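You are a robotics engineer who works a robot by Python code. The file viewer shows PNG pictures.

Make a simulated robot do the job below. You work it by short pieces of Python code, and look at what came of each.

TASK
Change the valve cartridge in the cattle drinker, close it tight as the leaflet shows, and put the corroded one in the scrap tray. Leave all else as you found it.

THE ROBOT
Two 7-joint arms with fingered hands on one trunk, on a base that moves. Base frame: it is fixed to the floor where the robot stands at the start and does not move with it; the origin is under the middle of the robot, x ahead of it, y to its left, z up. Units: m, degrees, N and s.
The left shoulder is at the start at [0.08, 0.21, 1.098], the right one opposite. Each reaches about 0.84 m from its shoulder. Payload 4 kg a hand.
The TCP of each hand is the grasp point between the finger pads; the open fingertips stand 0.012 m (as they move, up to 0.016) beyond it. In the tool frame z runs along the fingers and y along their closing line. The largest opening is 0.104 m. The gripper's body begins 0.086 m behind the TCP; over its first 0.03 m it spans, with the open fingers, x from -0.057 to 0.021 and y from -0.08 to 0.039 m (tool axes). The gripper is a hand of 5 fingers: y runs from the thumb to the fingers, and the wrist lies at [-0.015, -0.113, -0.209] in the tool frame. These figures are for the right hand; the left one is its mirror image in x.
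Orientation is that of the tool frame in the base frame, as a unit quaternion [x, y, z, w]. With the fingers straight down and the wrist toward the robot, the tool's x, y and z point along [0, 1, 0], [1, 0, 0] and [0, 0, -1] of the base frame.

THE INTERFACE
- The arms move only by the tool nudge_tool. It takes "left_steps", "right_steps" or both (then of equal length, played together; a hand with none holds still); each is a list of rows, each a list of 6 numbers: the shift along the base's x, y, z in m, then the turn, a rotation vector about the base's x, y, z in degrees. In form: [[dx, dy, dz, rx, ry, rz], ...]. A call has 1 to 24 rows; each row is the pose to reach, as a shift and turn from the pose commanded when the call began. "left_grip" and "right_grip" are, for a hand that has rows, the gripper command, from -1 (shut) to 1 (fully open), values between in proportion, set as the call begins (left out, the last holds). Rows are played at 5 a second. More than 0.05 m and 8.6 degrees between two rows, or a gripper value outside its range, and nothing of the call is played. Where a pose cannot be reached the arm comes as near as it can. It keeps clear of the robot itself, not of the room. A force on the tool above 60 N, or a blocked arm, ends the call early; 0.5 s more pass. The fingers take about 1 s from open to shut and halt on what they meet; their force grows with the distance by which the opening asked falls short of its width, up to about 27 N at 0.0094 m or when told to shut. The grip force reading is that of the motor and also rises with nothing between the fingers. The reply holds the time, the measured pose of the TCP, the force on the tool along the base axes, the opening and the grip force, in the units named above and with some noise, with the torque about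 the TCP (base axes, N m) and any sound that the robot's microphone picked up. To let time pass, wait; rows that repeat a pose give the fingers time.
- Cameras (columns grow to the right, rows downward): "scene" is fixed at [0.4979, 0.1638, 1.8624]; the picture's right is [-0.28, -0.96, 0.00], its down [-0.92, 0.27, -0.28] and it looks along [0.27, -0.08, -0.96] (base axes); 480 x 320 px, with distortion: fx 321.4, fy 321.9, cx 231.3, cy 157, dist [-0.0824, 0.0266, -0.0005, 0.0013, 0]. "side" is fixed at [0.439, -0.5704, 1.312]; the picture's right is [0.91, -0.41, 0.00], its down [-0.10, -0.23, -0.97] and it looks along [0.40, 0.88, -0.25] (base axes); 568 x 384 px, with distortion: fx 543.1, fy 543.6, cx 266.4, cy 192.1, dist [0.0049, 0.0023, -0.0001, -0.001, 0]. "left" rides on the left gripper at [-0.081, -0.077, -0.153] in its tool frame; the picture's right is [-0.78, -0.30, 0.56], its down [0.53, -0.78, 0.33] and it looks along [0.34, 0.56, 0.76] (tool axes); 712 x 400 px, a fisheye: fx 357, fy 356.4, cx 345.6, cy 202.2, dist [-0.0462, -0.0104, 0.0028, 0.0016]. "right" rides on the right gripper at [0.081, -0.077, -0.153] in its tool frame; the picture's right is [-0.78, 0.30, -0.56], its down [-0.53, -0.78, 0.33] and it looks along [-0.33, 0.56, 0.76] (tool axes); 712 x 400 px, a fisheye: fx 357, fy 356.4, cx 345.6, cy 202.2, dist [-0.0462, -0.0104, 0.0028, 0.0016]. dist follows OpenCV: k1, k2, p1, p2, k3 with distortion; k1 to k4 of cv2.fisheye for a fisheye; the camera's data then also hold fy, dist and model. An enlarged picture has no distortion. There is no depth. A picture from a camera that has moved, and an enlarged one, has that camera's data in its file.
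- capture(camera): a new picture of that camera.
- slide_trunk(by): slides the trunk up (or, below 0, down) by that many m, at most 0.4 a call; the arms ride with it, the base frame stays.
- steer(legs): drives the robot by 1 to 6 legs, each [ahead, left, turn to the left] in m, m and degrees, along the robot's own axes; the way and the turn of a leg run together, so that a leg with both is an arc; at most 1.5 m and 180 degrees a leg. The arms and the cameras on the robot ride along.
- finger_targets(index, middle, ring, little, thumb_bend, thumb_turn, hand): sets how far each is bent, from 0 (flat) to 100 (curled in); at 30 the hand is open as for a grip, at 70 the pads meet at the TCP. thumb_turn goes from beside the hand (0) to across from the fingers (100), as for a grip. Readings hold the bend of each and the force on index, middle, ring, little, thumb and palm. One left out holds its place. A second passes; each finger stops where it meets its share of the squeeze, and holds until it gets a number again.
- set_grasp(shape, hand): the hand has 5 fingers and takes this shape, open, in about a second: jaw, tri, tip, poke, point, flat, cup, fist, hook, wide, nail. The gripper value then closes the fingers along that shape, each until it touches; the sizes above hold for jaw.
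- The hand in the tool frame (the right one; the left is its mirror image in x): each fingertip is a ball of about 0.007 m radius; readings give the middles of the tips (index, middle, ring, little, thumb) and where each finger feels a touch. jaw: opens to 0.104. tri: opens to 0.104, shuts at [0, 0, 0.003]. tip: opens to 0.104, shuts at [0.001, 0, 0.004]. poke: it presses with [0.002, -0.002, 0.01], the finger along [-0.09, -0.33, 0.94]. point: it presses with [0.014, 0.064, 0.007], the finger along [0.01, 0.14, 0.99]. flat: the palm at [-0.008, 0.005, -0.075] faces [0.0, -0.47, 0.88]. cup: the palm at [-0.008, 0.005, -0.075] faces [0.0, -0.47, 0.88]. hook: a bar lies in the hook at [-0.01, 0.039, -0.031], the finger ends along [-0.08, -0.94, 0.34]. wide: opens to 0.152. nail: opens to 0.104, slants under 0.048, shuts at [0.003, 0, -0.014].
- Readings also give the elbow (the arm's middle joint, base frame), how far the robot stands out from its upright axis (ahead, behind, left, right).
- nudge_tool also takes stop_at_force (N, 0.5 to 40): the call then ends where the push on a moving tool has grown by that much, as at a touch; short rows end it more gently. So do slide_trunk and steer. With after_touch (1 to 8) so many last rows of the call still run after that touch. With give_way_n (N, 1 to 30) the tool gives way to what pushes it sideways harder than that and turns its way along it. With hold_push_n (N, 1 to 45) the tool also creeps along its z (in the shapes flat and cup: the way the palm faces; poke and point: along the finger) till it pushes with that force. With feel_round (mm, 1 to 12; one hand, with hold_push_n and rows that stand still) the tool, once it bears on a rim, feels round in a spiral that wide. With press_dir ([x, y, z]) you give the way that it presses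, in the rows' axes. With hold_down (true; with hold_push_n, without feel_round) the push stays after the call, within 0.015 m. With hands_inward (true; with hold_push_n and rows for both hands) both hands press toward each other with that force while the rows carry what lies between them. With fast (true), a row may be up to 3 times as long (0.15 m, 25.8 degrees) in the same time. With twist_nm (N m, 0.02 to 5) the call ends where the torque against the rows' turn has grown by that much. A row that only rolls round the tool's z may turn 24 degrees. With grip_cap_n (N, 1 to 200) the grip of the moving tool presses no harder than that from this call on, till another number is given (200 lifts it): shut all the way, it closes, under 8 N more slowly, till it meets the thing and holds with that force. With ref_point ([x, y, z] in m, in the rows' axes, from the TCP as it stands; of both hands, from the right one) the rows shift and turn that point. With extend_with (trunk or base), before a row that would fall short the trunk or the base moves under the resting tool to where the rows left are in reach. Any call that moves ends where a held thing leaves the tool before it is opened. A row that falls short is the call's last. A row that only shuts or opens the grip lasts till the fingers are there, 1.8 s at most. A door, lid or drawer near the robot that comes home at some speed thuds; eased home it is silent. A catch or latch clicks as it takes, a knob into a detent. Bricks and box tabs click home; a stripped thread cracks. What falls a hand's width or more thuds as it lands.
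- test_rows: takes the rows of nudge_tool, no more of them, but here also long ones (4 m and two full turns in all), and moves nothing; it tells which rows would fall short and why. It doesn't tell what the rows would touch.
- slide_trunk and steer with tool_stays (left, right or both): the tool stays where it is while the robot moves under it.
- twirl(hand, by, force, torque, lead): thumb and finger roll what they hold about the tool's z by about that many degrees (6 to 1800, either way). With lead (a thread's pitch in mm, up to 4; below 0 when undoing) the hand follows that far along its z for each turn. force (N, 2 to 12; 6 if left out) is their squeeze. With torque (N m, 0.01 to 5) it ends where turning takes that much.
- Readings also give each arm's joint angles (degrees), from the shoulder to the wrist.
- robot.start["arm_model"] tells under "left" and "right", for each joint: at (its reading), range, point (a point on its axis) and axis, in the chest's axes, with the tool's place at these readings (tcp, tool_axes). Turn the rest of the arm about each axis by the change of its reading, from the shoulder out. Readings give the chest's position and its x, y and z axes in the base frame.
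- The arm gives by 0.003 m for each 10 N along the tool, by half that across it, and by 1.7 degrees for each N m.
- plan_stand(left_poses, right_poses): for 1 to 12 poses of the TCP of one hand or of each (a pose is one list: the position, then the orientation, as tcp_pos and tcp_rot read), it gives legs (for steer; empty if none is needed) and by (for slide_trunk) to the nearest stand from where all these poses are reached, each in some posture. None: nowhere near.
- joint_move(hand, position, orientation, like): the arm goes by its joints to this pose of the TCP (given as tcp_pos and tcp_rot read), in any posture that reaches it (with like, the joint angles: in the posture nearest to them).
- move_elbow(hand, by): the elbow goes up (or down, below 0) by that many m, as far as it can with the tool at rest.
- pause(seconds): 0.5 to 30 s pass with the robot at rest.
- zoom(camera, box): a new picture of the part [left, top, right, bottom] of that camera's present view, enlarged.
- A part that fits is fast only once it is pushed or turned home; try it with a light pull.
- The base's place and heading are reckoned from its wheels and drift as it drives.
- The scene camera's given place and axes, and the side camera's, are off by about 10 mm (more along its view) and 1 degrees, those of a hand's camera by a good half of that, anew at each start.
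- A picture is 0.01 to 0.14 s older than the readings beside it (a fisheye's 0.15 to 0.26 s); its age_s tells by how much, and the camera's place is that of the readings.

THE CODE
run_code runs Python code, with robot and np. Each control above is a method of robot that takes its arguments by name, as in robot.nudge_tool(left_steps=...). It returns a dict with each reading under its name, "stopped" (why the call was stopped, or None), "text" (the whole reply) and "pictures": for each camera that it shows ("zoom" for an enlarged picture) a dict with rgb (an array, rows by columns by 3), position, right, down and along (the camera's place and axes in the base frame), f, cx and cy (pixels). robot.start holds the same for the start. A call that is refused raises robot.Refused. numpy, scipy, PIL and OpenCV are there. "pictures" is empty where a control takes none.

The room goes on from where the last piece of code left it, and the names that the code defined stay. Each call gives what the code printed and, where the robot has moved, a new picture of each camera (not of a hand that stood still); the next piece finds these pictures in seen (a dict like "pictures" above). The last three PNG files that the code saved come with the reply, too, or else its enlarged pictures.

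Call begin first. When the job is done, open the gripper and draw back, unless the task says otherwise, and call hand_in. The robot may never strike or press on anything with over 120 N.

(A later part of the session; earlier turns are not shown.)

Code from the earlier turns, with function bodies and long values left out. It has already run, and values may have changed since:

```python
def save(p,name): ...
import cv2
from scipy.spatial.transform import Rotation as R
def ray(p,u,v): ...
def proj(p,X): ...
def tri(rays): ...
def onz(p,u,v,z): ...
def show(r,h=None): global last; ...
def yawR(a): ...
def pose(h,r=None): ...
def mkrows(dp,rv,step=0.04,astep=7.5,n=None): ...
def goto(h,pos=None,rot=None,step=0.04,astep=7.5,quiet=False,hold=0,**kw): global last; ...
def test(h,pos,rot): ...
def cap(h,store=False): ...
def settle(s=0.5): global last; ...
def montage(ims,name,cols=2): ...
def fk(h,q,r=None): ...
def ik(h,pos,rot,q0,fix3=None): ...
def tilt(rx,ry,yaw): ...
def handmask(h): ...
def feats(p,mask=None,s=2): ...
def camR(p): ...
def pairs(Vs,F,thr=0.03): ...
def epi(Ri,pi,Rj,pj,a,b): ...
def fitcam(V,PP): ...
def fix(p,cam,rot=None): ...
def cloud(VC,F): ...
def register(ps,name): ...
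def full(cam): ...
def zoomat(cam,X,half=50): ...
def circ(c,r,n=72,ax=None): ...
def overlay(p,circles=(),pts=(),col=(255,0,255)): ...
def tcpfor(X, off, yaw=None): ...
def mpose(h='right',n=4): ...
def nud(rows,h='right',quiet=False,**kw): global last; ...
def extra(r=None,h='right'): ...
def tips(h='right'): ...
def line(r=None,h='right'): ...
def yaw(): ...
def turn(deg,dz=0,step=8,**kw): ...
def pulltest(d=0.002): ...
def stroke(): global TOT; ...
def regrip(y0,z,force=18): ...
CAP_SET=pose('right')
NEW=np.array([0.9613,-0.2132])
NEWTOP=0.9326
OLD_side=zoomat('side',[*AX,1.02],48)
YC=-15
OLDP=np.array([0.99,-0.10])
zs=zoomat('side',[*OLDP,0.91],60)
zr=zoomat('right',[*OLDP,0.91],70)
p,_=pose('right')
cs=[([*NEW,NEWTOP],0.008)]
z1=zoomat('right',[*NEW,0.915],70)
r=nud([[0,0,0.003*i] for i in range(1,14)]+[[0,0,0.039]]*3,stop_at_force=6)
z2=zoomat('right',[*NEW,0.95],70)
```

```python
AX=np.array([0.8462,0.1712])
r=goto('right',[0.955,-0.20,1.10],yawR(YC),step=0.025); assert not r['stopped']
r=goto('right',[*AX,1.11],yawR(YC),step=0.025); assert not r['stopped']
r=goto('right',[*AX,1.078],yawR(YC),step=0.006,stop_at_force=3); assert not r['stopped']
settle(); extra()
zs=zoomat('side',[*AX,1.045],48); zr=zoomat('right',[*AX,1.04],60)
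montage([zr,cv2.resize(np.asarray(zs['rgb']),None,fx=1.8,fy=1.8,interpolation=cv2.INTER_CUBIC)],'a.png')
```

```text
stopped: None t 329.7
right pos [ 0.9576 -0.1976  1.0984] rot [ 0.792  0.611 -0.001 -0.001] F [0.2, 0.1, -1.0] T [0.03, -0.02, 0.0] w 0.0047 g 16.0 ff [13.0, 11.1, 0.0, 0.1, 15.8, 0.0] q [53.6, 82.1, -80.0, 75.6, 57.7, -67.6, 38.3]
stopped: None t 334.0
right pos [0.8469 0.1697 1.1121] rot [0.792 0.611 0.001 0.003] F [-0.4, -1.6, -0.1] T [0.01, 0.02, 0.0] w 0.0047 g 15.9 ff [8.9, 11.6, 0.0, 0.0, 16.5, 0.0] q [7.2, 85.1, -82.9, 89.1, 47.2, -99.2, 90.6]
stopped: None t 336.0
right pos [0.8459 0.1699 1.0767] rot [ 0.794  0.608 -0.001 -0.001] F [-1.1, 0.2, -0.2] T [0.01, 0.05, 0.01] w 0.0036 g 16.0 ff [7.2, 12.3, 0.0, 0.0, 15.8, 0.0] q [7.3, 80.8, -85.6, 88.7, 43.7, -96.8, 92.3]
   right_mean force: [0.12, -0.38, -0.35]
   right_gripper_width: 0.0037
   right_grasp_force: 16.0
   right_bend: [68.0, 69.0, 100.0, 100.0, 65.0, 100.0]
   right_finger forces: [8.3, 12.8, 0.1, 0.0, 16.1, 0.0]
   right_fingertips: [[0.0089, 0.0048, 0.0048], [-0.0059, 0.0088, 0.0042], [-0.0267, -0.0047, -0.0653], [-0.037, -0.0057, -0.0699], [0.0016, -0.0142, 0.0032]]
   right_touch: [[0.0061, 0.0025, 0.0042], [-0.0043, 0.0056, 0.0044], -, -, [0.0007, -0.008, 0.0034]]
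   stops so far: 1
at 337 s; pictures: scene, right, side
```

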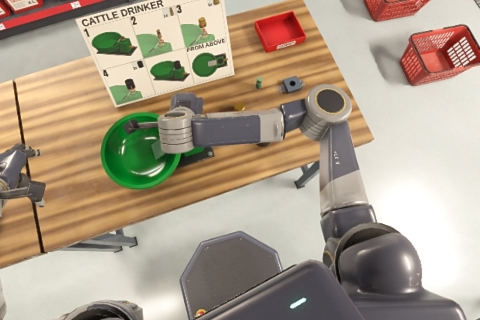

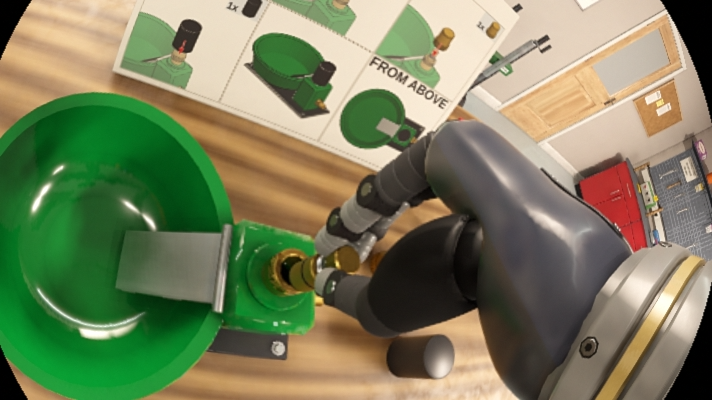

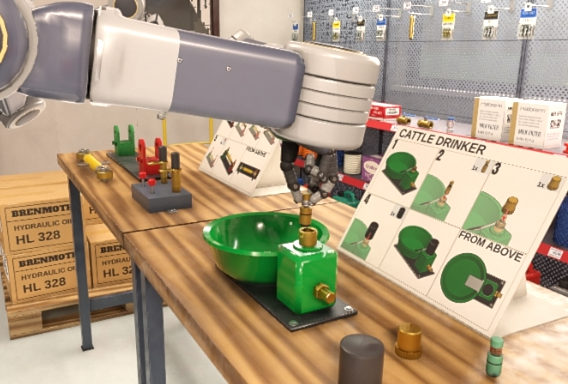

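View /workdir/runs/start0/a.png

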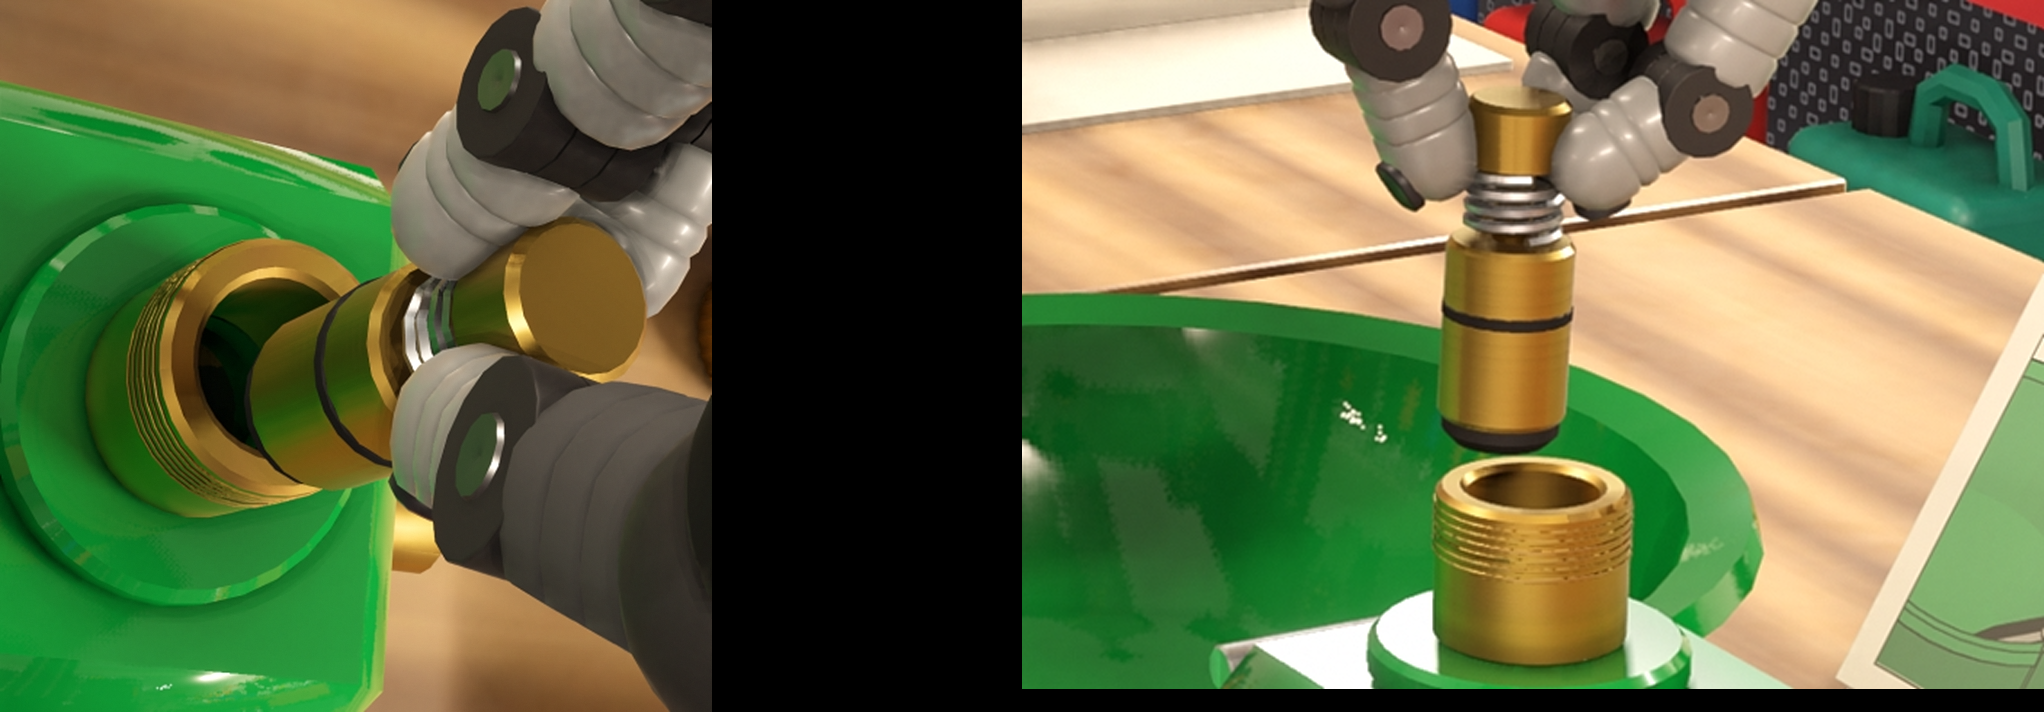

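```python
def shiftcam(p,X,uv):
    p=dict(p); o,d=ray(p,*uv); X=np.array(X); s=(X-o)-d*((X-o)@d); p['position']=o+s; return p,s
NECK=np.array([*AX,1.0193])
zs2,s=shiftcam(zs,NECK,(284.2,270)); print(s)
top=tri([ray(zr,583,298),ray(zs2,277.2,55.6)]); ring=tri([ray(zr,397,375),ray(zs2,269.4,173.9)]); print(top,ring)
ax=top[0]-ring[0]; L=np.linalg.norm(ax); ax/=L; print(ax,L)
bot=top[0]-ax*0.055; print('bottom',bot,bot-NECK)
cs=[(NECK,0.0105),(NECK,0.0135),(top[0],0.0068,ax),(ring[0],0.0099,ax),(top[0]-ax*0.051,0.0096,ax)]
montage([overlay(zr,cs),overlay(zs2,cs)],'a.png')
```

```text
[-0.     -0.0015 -0.0038]
(array([0.8424, 0.1713, 1.0807]), [0.0001, 0.0001]) (array([0.841 , 0.1718, 1.0474]), [0.0002, 0.0002])
[ 0.044  -0.0134  0.9989] 0.03339939644748056
bottom [0.84   0.1721 1.0258] [-0.0062  0.0009  0.0065]
at 337 s; pictures: a.png
```

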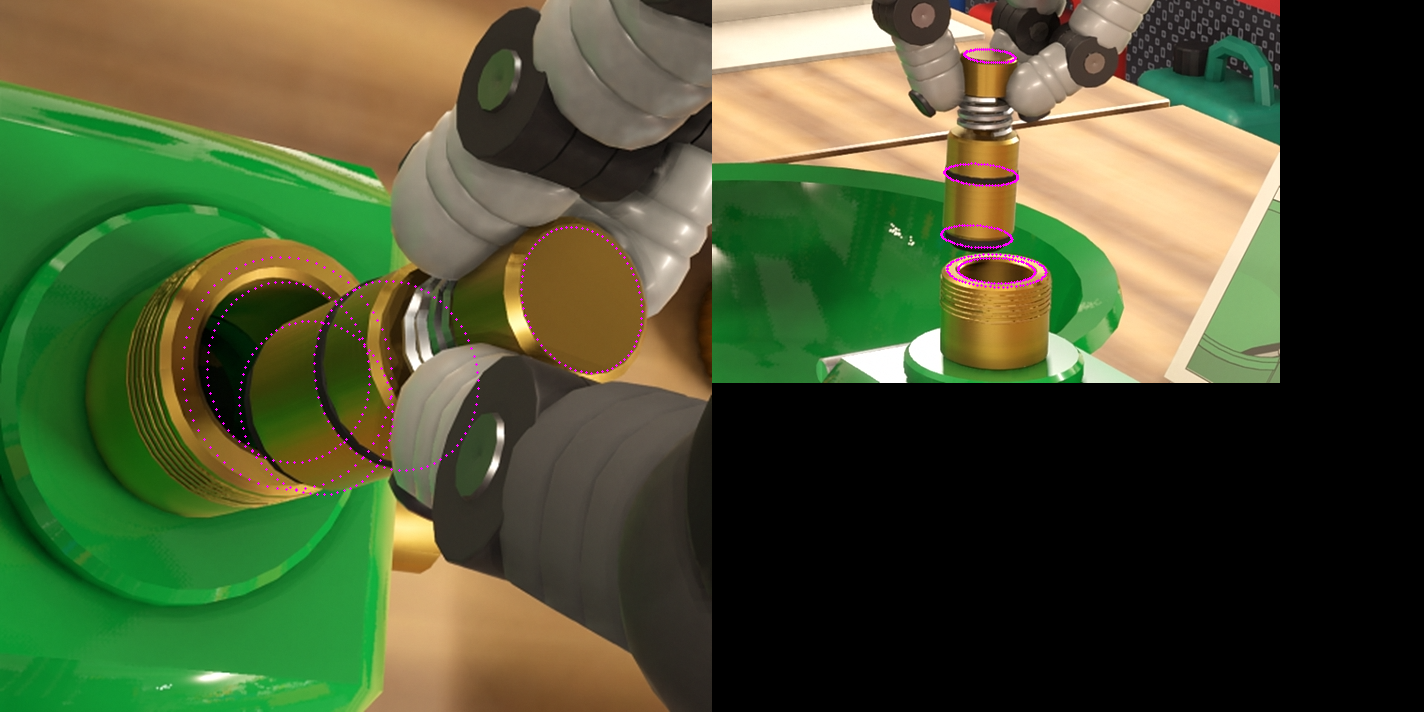

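```python
N2=onz(zr,279,363,1.0193); print(N2)
zs2,s=shiftcam(zs,N2,(284.2,270))
top=tri([ray(zr,583,298),ray(zs2,277.2,55.6)])[0]; ring=tri([ray(zr,399,372),ray(zs2,269.4,173.9)])[0]
ax=top-ring; ax/=np.linalg.norm(ax); bot=top-ax*0.055; print(ax,bot-N2)
p,_=pose('right')
dR=R.align_vectors([[0,0,1]],[ax])[0]; rv=dR.as_rotvec(degrees=True)*0.85
newbot=p+R.from_rotvec(rv,degrees=True).apply(bot-p)
d=N2+[0,0,0.005]-newbot; print(rv,d)
nud([np.r_[d,rv]*k/3 for k in (1,2,3,3)],grip_cap_n=12); settle(); extra()
zs=zoomat('side',[*AX,1.045],48); zr=zoomat('right',[*AX,1.04],60)
def big(z): return cv2.resize(np.asarray(z['rgb']),None,fx=1.8,fy=1.8,interpolation=cv2.INTER_CUBIC)[:,156:868]
montage([zr,big(zs)],'a.png')
```

```text
[0.8468 0.1727 1.0193]
[ 0.0391 -0.0109  0.9992] [-0.0066 -0.0005  0.007 ]
[-0.5323 -1.9055  0.    ] [ 0.0049  0.001  -0.0018]
stopped: None t 337.4
right pos [0.849  0.1714 1.0746] rot [0.794 0.607 0.009 0.011] F [0.3, -0.6, -0.9] T [-0.01, -0.03, 0.0] w 0.0038 g 11.9 ff [7.0, 10.5, 0.0, 0.0, 12.3, 0.0] q [6.9, 82.1, -87.3, 88.6, 43.2, -96.0, 93.7]
   right_mean force: [-0.33, -0.41, -0.72]
   right_gripper_width: 0.0046
   right_grasp_force: 12.2
   right_bend: [68.0, 69.0, 100.0, 100.0, 65.0, 100.0]
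   right_finger forces: [4.8, 7.7, 0.0, 0.0, 11.3, 0.0]
   right_fingertips: [[0.0086, 0.0066, 0.0052], [-0.0096, 0.0086, 0.0031], [-0.0267, -0.0047, -0.0653], [-0.037, -0.0057, -0.0699], [0.0, -0.0142, 0.0028]]
   right_touch: [[0.0051, 0.0038, 0.0046], [-0.0073, 0.0052, 0.0041], -, -, [0.0002, -0.0092, 0.0028]]
   stops so far: 1
at 338 s; pictures: scene, right, side, a.png
```

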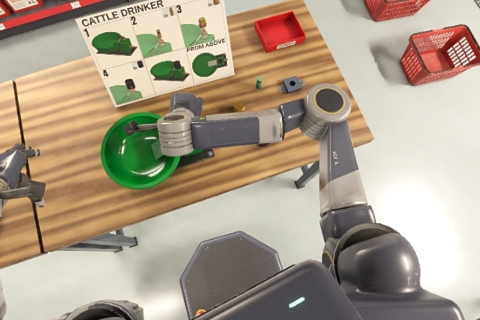

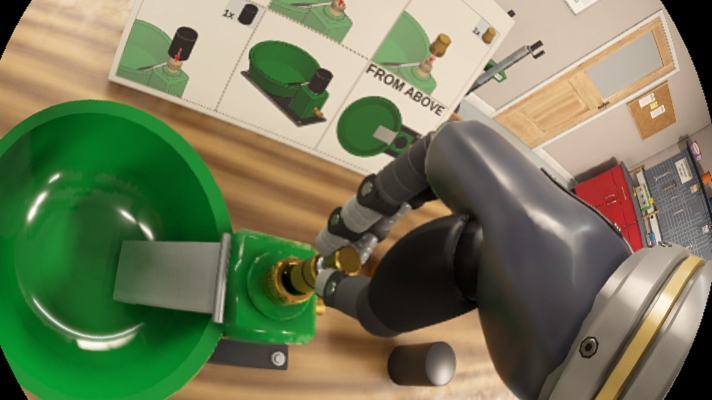

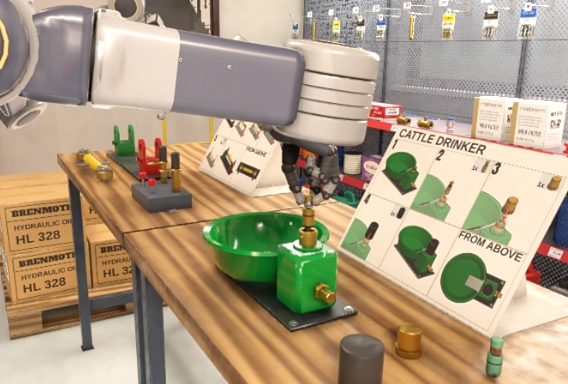

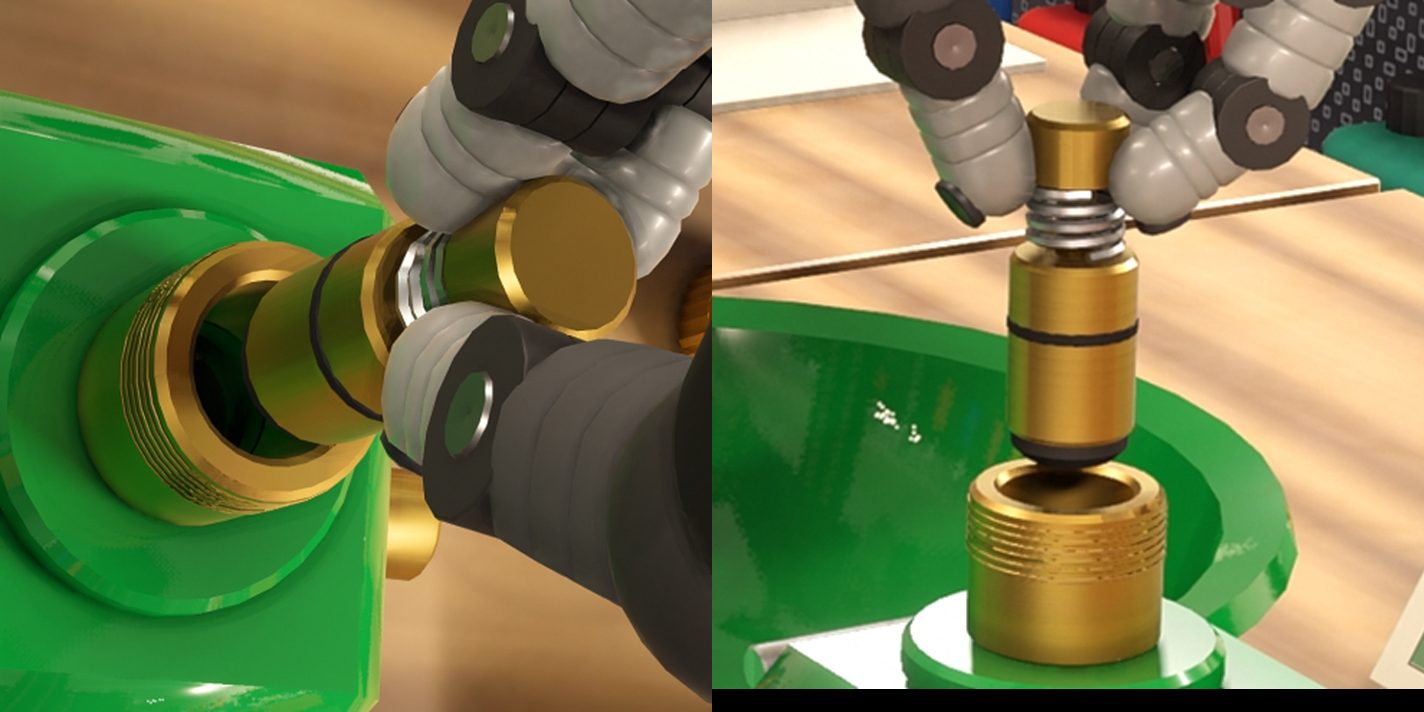

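```python
def sb(u,v): return ((u-712+156+0.5)/1.8-0.5,(v+0.5)/1.8-0.5)
N2=onz(zr,274,369,1.0193); print(N2)
zs2,s=shiftcam(zs,N2,sb(1067.5,486))
top=tri([ray(zr,574,252),ray(zs2,*sb(1079,115))]); ring=tri([ray(zr,392,328),ray(zs2,*sb(1073,327))]); print(top,ring)
top=top[0];ring=ring[0]
ax=top-ring; ax/=np.linalg.norm(ax); bot=top-ax*0.055; print(ax,bot-N2)
cs=[(N2,0.0113),(N2,0.0133),(top,0.0068,ax),(ring,0.0099,ax),(top-ax*0.050,0.0096,ax)]
montage([overlay(zr,cs),overlay(zs2,cs)],'a.png')
```

```text
[0.8458 0.1725 1.0193]
(array([0.8459, 0.1717, 1.0784]), [0.0003, 0.0003]) (array([0.8456, 0.1717, 1.045 ]), [0.0001, 0.0001])
[0.0092 0.0003 1.    ] [-0.0004 -0.0008  0.0041]
at 338 s; pictures: a.png
```

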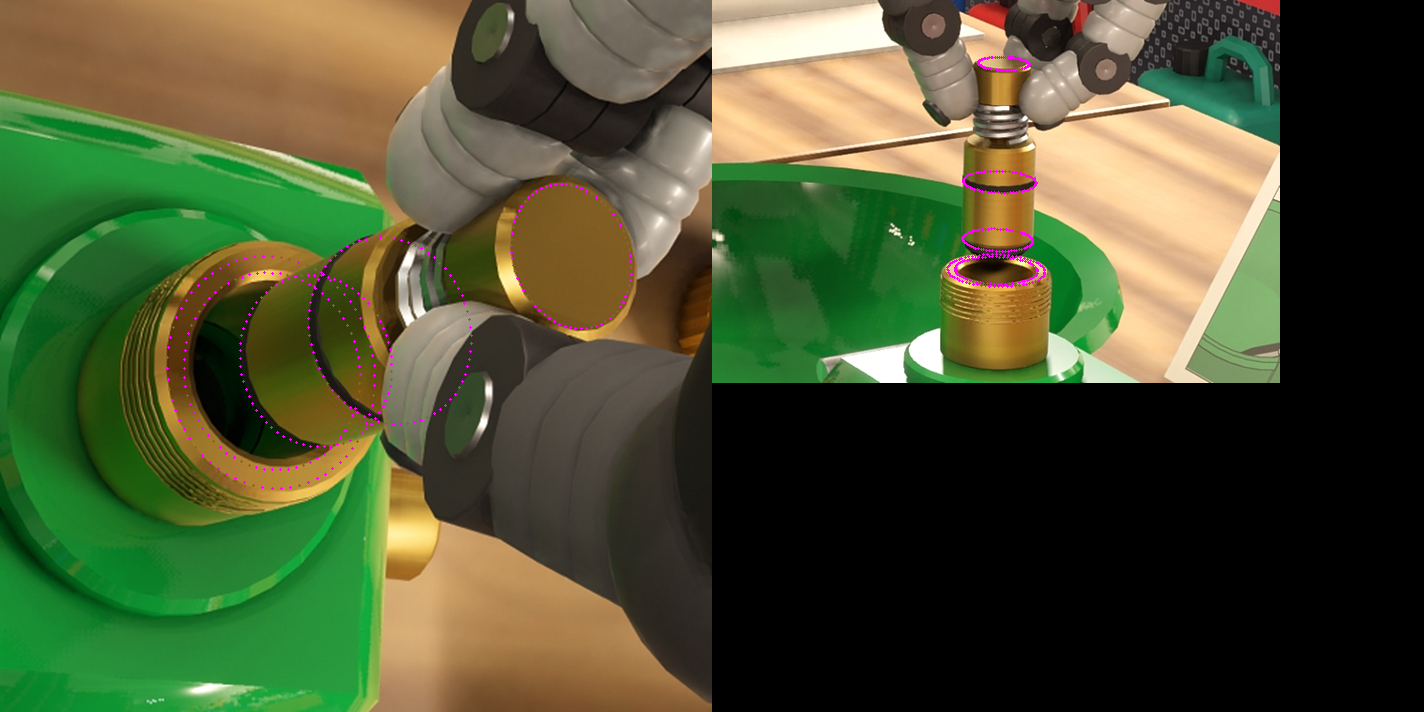

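```python
nud([[0.0002,0.0007,0]]+[[0.0002,0.0007,-0.001*i] for i in range(1,17)],stop_at_force=3); extra(); settle(); print(last['right_mean force'])
zs=zoomat('side',[*AX,1.035],48); zr=zoomat('right',[*AX,1.03],60)
montage([zr,big(zs)],'a.png')
```

```text
stopped: None t 341.8
right pos [0.8495 0.1718 1.0585] rot [0.794 0.608 0.011 0.012] F [0.3, 0.7, -1.2] T [0.03, 0.0, 0.03] w 0.0048 g 12.3 ff [4.7, 9.3, 0.1, 0.0, 12.2, 0.0] q [7.0, 80.2, -88.5, 88.4, 41.4, -94.7, 94.5]
   right_gripper_width: 0.0048
   right_grasp_force: 12.3
   right_bend: [69.0, 69.0, 100.0, 100.0, 65.0, 100.0]
   right_finger forces: [4.7, 9.3, 0.1, 0.0, 12.2, 0.0]
   right_fingertips: [[0.0085, 0.0052, 0.0048], [-0.0096, 0.0086, 0.0031], [-0.0267, -0.0047, -0.0653], [-0.037, -0.0057, -0.0699], [0.0, -0.0142, 0.0028]]
   right_touch: [[0.0051, 0.0029, 0.005], [-0.0069, 0.0045, 0.0043], -, -, [-0.0012, -0.0096, 0.0033]]
   right joints allow a turn about the tool's z of: [100.0, -190.0]
   stops so far: 1
[-0.1, -0.07, -0.67]
at 342 s; pictures: scene, right, side, a.png
```

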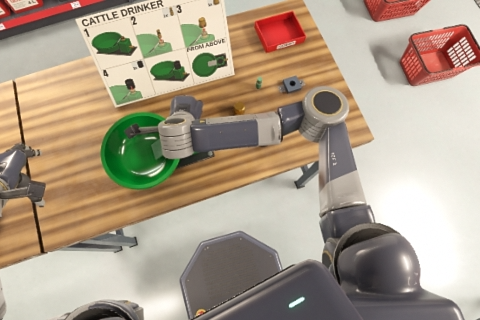

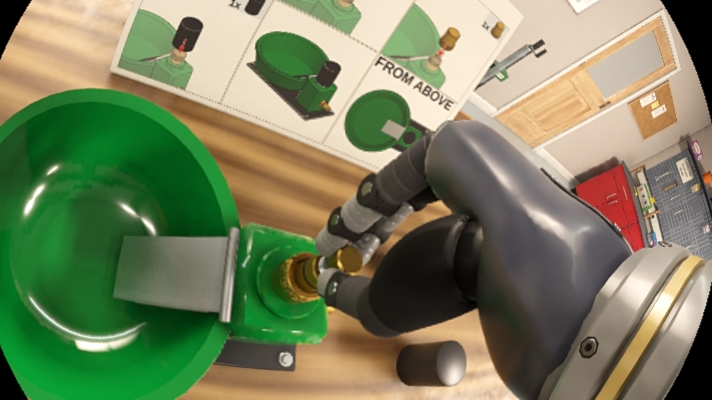

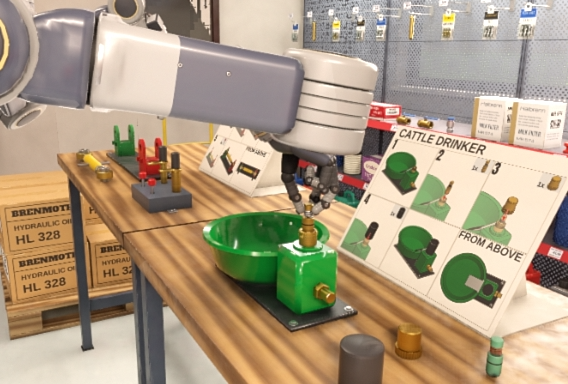

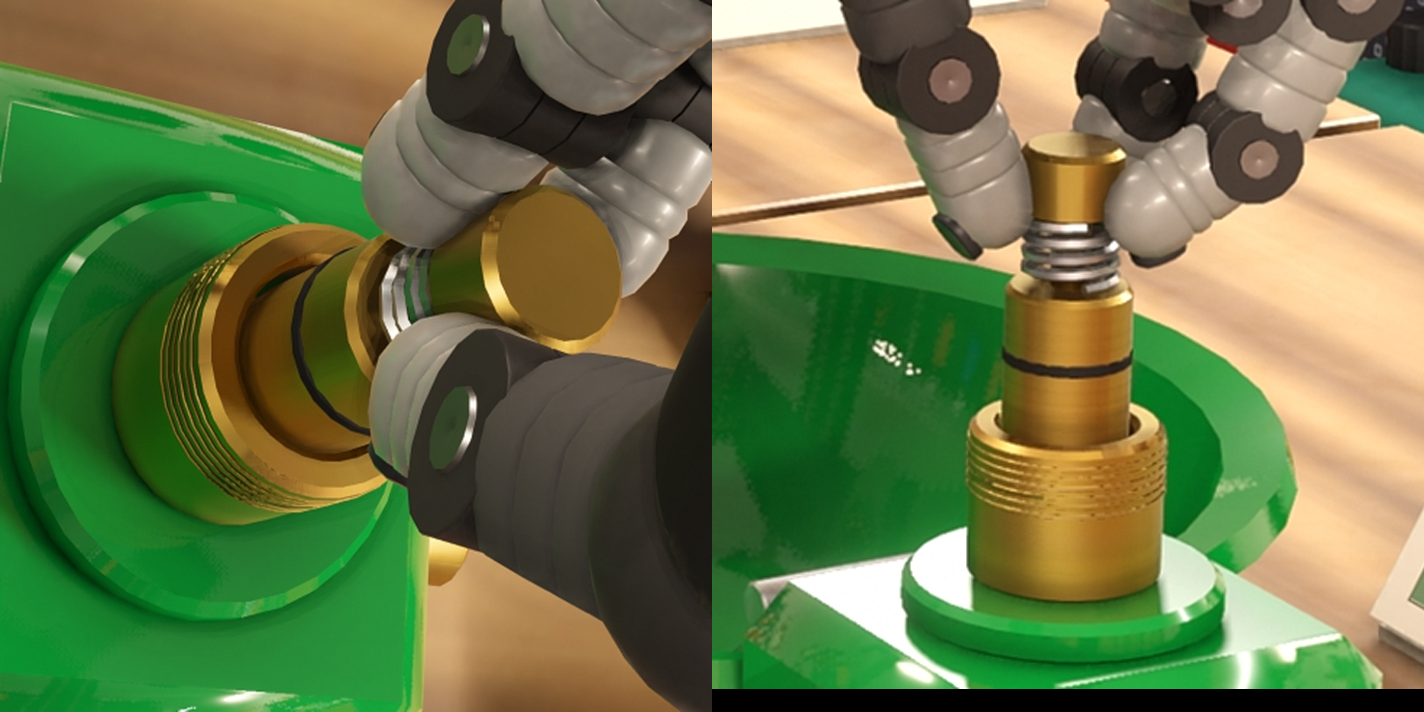

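```python
nud([[0,0,-0.001*i] for i in range(1,24)],stop_at_force=4); extra(); settle(); print(last['right_mean force'])
zs=zoomat('side',[0.8477,0.1716,1.02],48)
montage([big(OLD_side),big(zs)],'a.png')
```

```text
stopped: stopped in row 23 (right hand): the force on the tool changed by as much as was asked; the commanded pose now lies on the row's line, as far along as the tool got t 347.6
right pos [0.8492 0.1724 1.0387] rot [0.794 0.608 0.011 0.012] F [0.4, 0.1, -0.1] T [-0.02, -0.02, -0.01] w 0.0054 g 12.3 ff [5.8, 11.0, 0.0, 0.0, 12.5, 0.1] q [6.9, 77.9, -90.8, 87.5, 39.2, -92.5, 95.7]
   right_gripper_width: 0.0054
   right_grasp_force: 12.3
   right_bend: [69.0, 69.0, 100.0, 100.0, 65.0, 100.0]
   right_finger forces: [5.8, 11.0, 0.0, 0.0, 12.5, 0.1]
   right_fingertips: [[0.0085, 0.0052, 0.0048], [-0.0084, 0.0091, 0.0028], [-0.0267, -0.0047, -0.0653], [-0.037, -0.0057, -0.0699], [-0.0009, -0.0147, 0.0027]]
   right_touch: [[0.0048, 0.0029, 0.0041], [-0.0058, 0.0064, 0.0047], -, -, [-0.0014, -0.0084, 0.0029]]
   right joints allow a turn about the tool's z of: [110.0, -190.0]
   stops so far: 1
   stopped in row 23 (right hand): the force on the tool changed by as much as was asked; the commanded pose now lies on the row's line, as far along as the tool got
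[0.16, -0.32, -0.29]
at 348 s; pictures: scene, right, side, a.png
```

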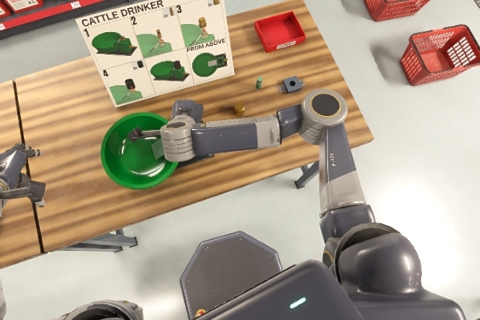

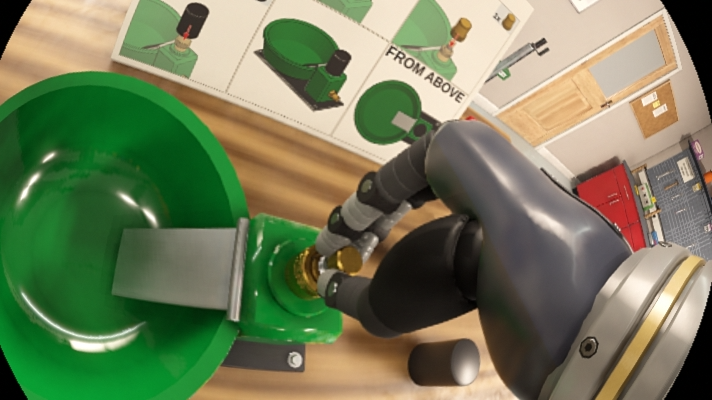

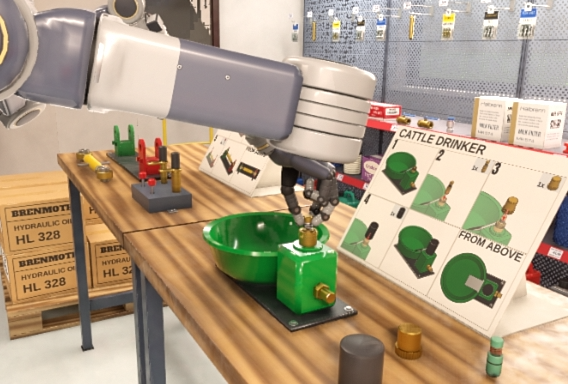

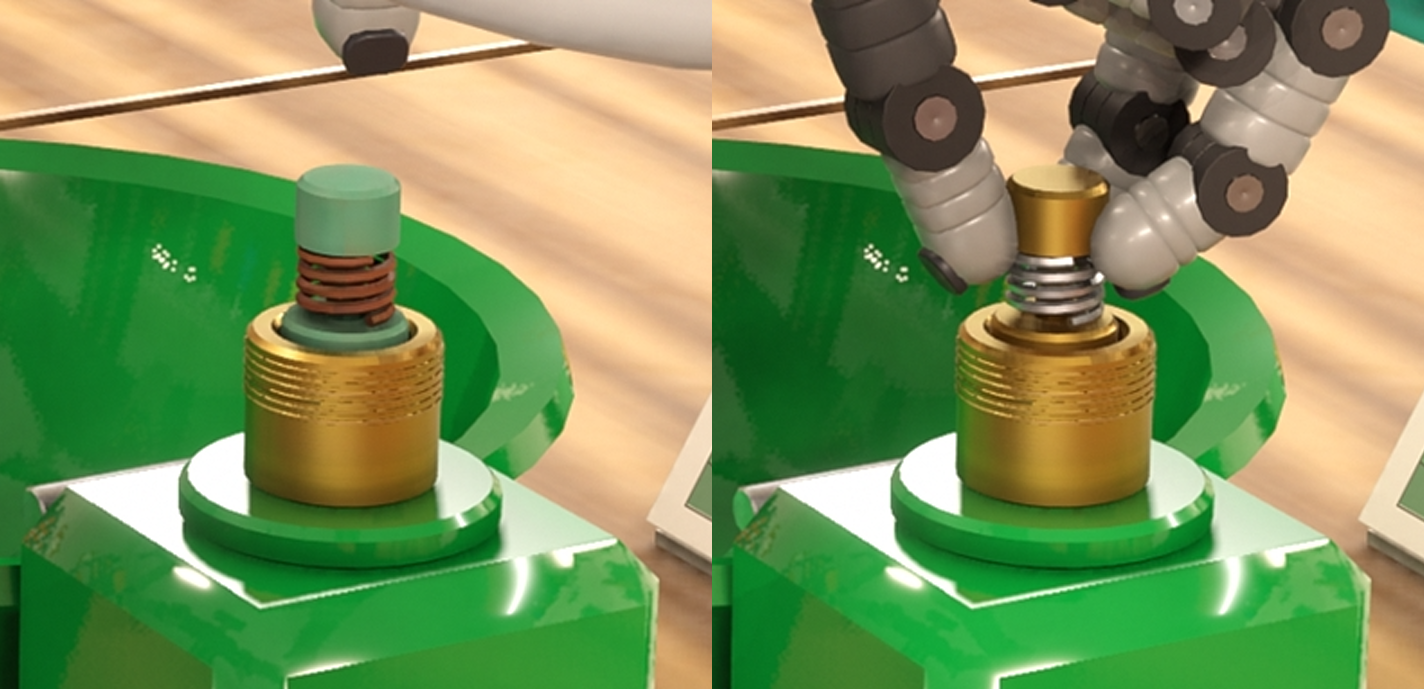

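```python
nud([[0,0,0]]*3,right_grip=-1,grip_cap_n=3,quiet=True)
nud([[0,0,0]]*3,right_grip=-0.3,quiet=True)
nud([[0,0,0.01*i] for i in range(1,7)],quiet=True)
NEW_side=zoomat('side',[0.8477,0.1716,1.02],48); zn=zoomat('right',[*AX,1.03],60)
CAPP=CAP_SET[0][:2].copy()
r=goto('right',[*CAPP,1.09],yawR(20),right_grip=0.15); assert not r['stopped']
r=goto('right',[*CAPP,0.95],yawR(20),step=0.03); assert not r['stopped']; settle()
z1=zoomat('right',[*CAPP,0.90],70)
montage([zn,big(NEW_side),overlay(z1,[([*CAPP,0.9195],0.0155),([*CAPP,0.878],0.0188)])],'a.png')
```

```text
stopped: None t 354.4
right pos [ 0.9196 -0.0098  1.0907] rot [0.574 0.819 0.001 0.   ] F [0.3, -0.5, -0.2] T [0.04, 0.01, 0.01] w 0.0587 g 0.1 ff [0.0, 0.1, 0.1, 0.0, 0.0, 0.0] q [44.4, 81.5, -83.0, 87.5, 66.1, -62.3, 25.2]
stopped: None t 355.8
right pos [ 0.918  -0.0107  0.9467] rot [0.574 0.819 0.    0.   ] F [-0.2, 0.7, 0.3] T [-0.03, -0.01, 0.03] w 0.0588 g 0.1 ff [0.0, 0.0, 0.0, 0.0, 0.1, 0.0] q [44.4, 65.9, -94.2, 80.4, 51.5, -47.6, 25.4]
at 356 s; pictures: scene, right, side, a.png
```

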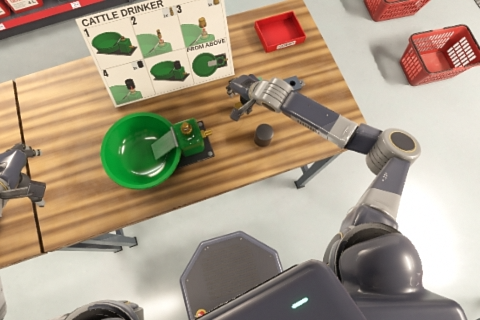

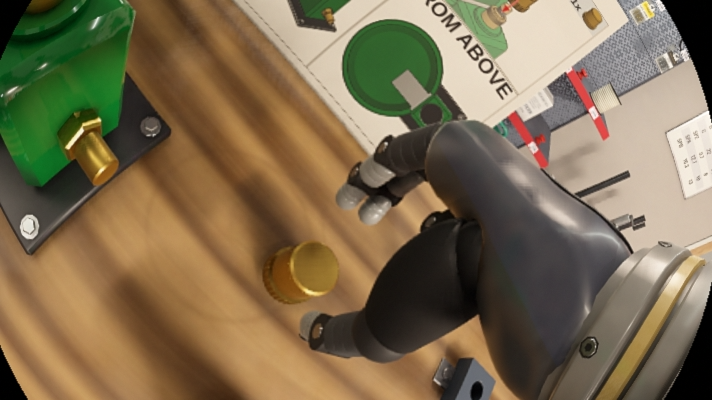

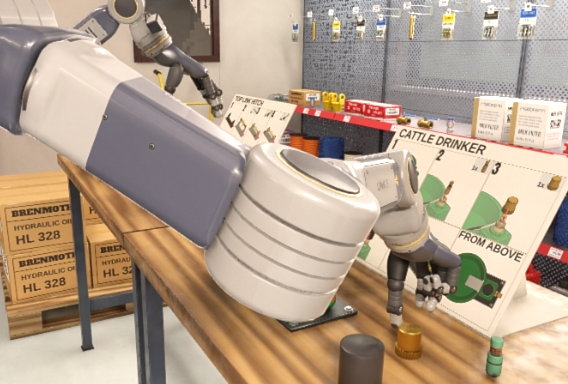

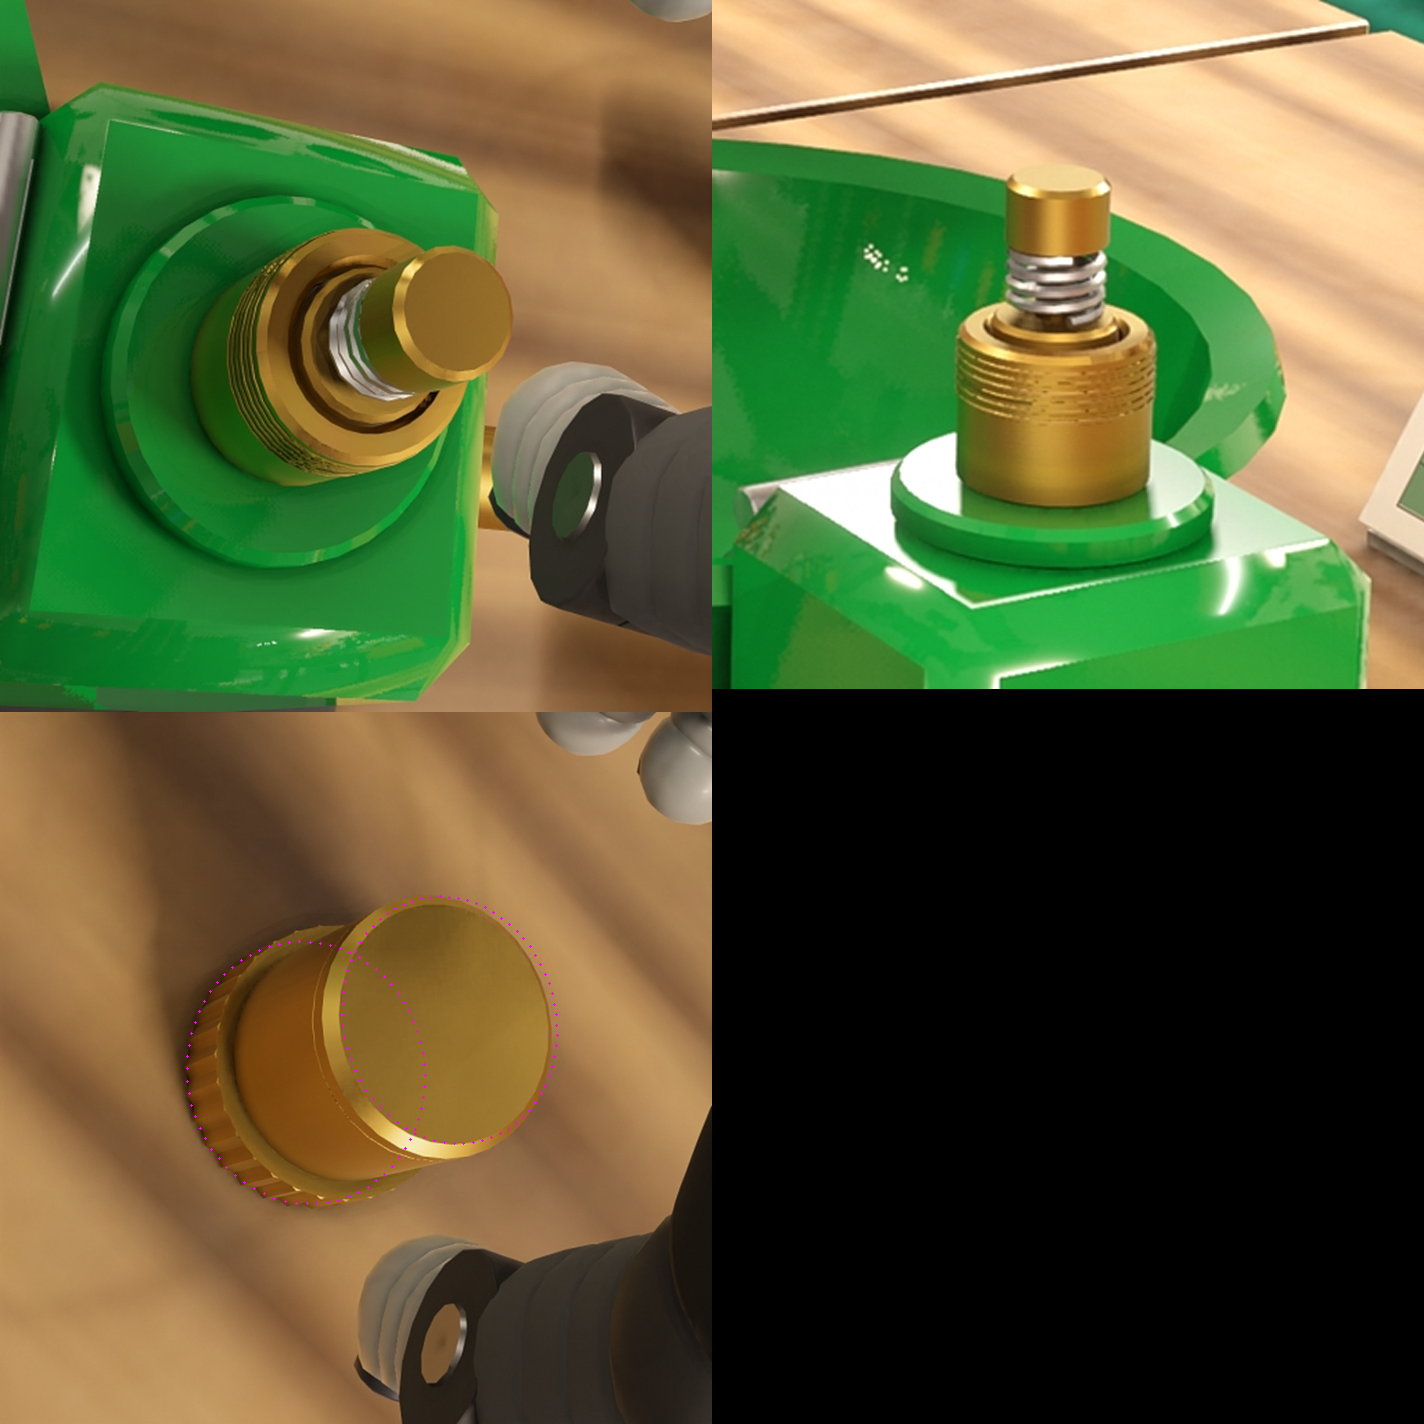

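```python
r=goto('right',[*CAPP,0.906],yawR(20),step=0.006,stop_at_force=3); assert not r['stopped']
settle(); p,_=pose('right')
if np.linalg.norm(p-[*CAPP,0.906])>0.0012: goto('right',[*CAPP,0.906],yawR(20)); settle()
nud([[0,0,0]]*7,right_grip=-1,grip_cap_n=12,quiet=True); nud([[0,0,0]]*6,right_grip=-1,grip_cap_n=18); extra()
CAP_PICK=pose('right')
nud([[0,0,0.005*i] for i in range(1,5)])
r=goto('right',[*CAPP,1.11],yawR(20),step=0.025); assert not r['stopped']
AX=np.array([0.8475,0.1716])
r=goto('right',[*AX,1.11],yawR(75),step=0.025); assert not r['stopped']
r=goto('right',[*AX,1.085],yawR(75),step=0.006,stop_at_force=3); assert not r['stopped']
settle(); extra()
zs=zoomat('side',[*AX,1.055],52); zr=zoomat('right',[*AX,1.055],75)
montage([zr,big(zs)],'a.png')
```

```text
stopped: None t 358.5
right pos [ 0.9167 -0.0131  0.9056] rot [ 0.572  0.82  -0.001  0.   ] F [0.8, 0.6, -0.4] T [0.03, 0.03, 0.01] w 0.0588 g 0.0 ff [0.1, 0.1, 0.0, 0.0, 0.0, 0.1] q [43.8, 62.1, -96.8, 75.6, 49.4, -42.5, 24.0]
stopped: None t 359.7
right pos [ 0.9192 -0.0112  0.9057] rot [ 0.572  0.82  -0.001  0.   ] F [-0.1, 0.4, -1.4] T [0.04, 0.0, 0.02] w 0.0588 g 0.1 ff [0.0, 0.1, 0.1, 0.0, 0.1, 0.1] q [43.3, 62.1, -96.6, 75.2, 49.4, -42.5, 24.0]
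stopped: None t 364.4
right pos [ 0.9189 -0.0106  0.9059] rot [ 0.573  0.819 -0.001  0.   ] F [1.3, -0.7, 0.3] T [0.01, -0.02, -0.02] w 0.0221 g 12.8 ff [6.6, 6.4, 0.0, 0.0, 12.8, 0.1] q [43.3, 62.1, -96.5, 75.3, 49.3, -42.6, 24.1]
   right_mean force: [0.31, -0.25, 0.06]
   right_gripper_width: 0.0221
   right_grasp_force: 12.8
   right_bend: [62.0, 62.0, 100.0, 100.0, 59.0, 100.0]
   right_finger forces: [6.6, 6.4, 0.0, 0.0, 12.8, 0.1]
   right_fingertips: [[0.008, 0.0181, 0.0045], [-0.0089, 0.0164, 0.0043], [-0.0247, -0.004, -0.0648], [-0.0369, -0.0048, -0.0707], [0.0006, -0.0222, 0.0029]]
   right_touch: [[0.0074, 0.0139, 0.0041], [-0.0059, 0.0135, 0.0044], -, -, [0.0008, -0.017, 0.0027]]
   right joints allow a turn about the tool's z of: [130.0, -90.0]
   stops so far: 1
stopped: None t 365.7
right pos [ 0.9188 -0.0114  0.9257] rot [ 0.573  0.819 -0.001  0.   ] F [0.5, -0.1, -2.1] T [0.03, -0.02, 0.02] w 0.0216 g 17.7 ff [9.8, 8.4, 0.1, 0.0, 17.8, 0.1] q [43.9, 63.8, -95.2, 77.7, 50.5, -45.2, 24.3]
stopped: None t 367.9
right pos [ 0.9187 -0.0121  1.1118] rot [ 0.574  0.819 -0.001  0.   ] F [-0.1, 0.3, -1.3] T [0.01, -0.03, -0.02] w 0.0213 g 17.9 ff [10.0, 9.3, 0.0, 0.0, 18.0, 0.0] q [44.4, 83.5, -81.0, 87.5, 68.4, -64.5, 24.2]
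stopped: None t 370.1
right pos [0.8481 0.173  1.1095] rot [ 0.131  0.991  0.002 -0.001] F [0.5, -0.5, -1.9] T [-0.01, 0.01, 0.01] w 0.0211 g 17.5 ff [9.9, 9.9, 0.1, 0.1, 18.0, 0.1] q [23.3, 80.6, -76.4, 79.3, 92.0, -66.6, -22.9]
stopped: None t 371.6
right pos [0.8478 0.1731 1.0816] rot [ 0.131  0.991 -0.003 -0.001] F [-0.1, 0.0, -1.7] T [0.02, -0.01, 0.0] w 0.0211 g 18.0 ff [9.9, 9.9, 0.0, 0.1, 18.0, 0.0] q [23.4, 78.3, -78.9, 79.2, 90.3, -64.3, -23.6]
   right_mean force: [0.26, 0.29, -1.29]
   right_gripper_width: 0.0211
   right_grasp_force: 17.6
   right_bend: [62.0, 62.0, 100.0, 100.0, 59.0, 100.0]
   right_finger forces: [9.8, 9.9, 0.1, 0.0, 18.0, 0.1]
   right_fingertips: [[0.0077, 0.0172, 0.004], [-0.0089, 0.0164, 0.0043], [-0.0247, -0.004, -0.0648], [-0.0369, -0.0048, -0.0707], [-0.0001, -0.0225, 0.0032]]
   right_touch: [[0.0061, 0.0143, 0.0037], [-0.0072, 0.0143, 0.0033], -, -, [-0.0003, -0.0165, 0.0029]]
   stops so far: 1
at 372 s; pictures: scene, right, side, a.png
```

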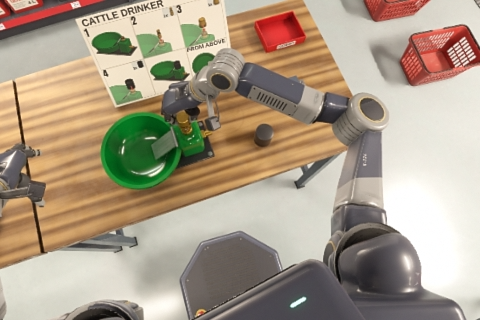

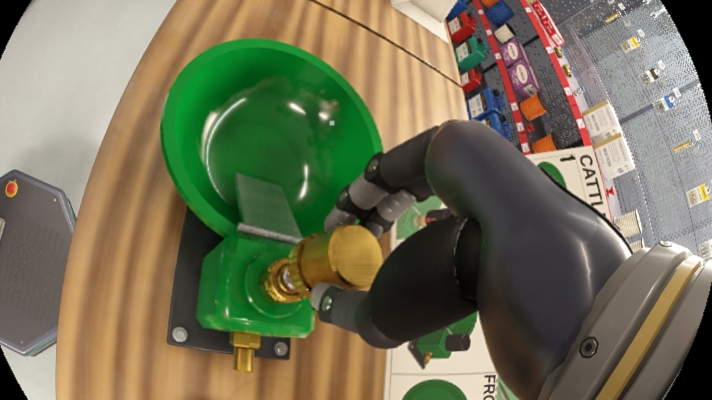

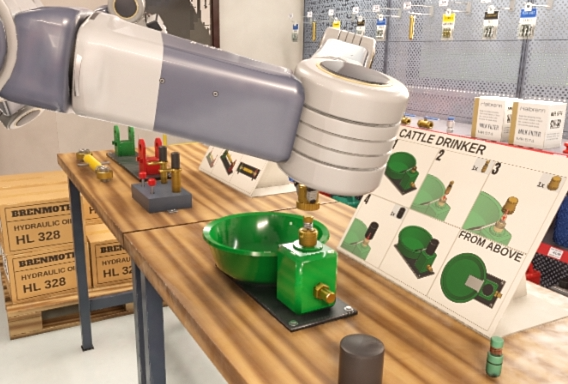

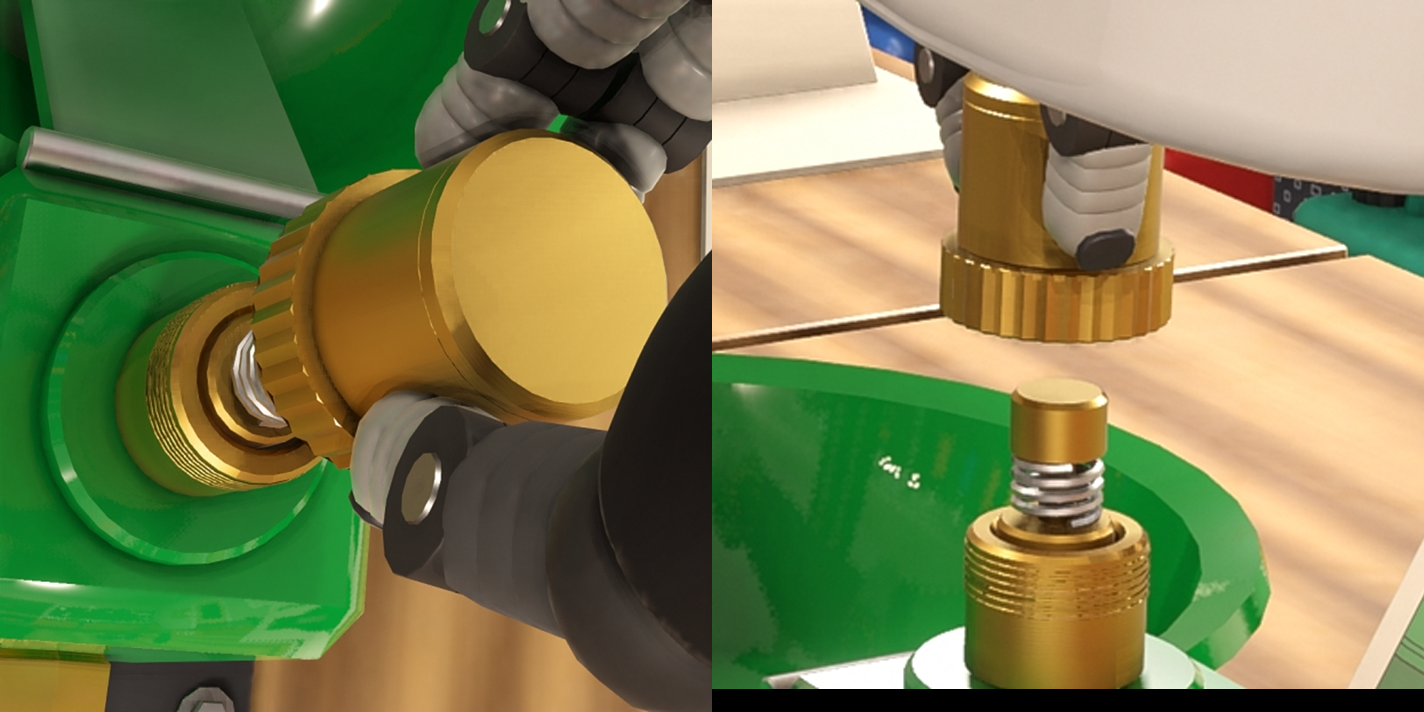

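```python
p,_=pose('right')
N2=onz(zr,266,378,1.0193); T2=onz(zr,559,270,p[2]+0.0132); print(N2,T2,p)
cs=[(N2,0.0113),(N2,0.0133),([N2[0],N2[1],0.997],0.024),(T2,0.0148),(T2-[0,0,0.0415],0.0192),(T2-[0,0,0.0305],0.0192)]
montage([overlay(zr,cs)],'a.png',1)
```

```text
[0.8491 0.1708 1.0193] [0.8491 0.1716 1.0952] [0.8477 0.1729 1.082 ]
at 372 s; pictures: a.png
```

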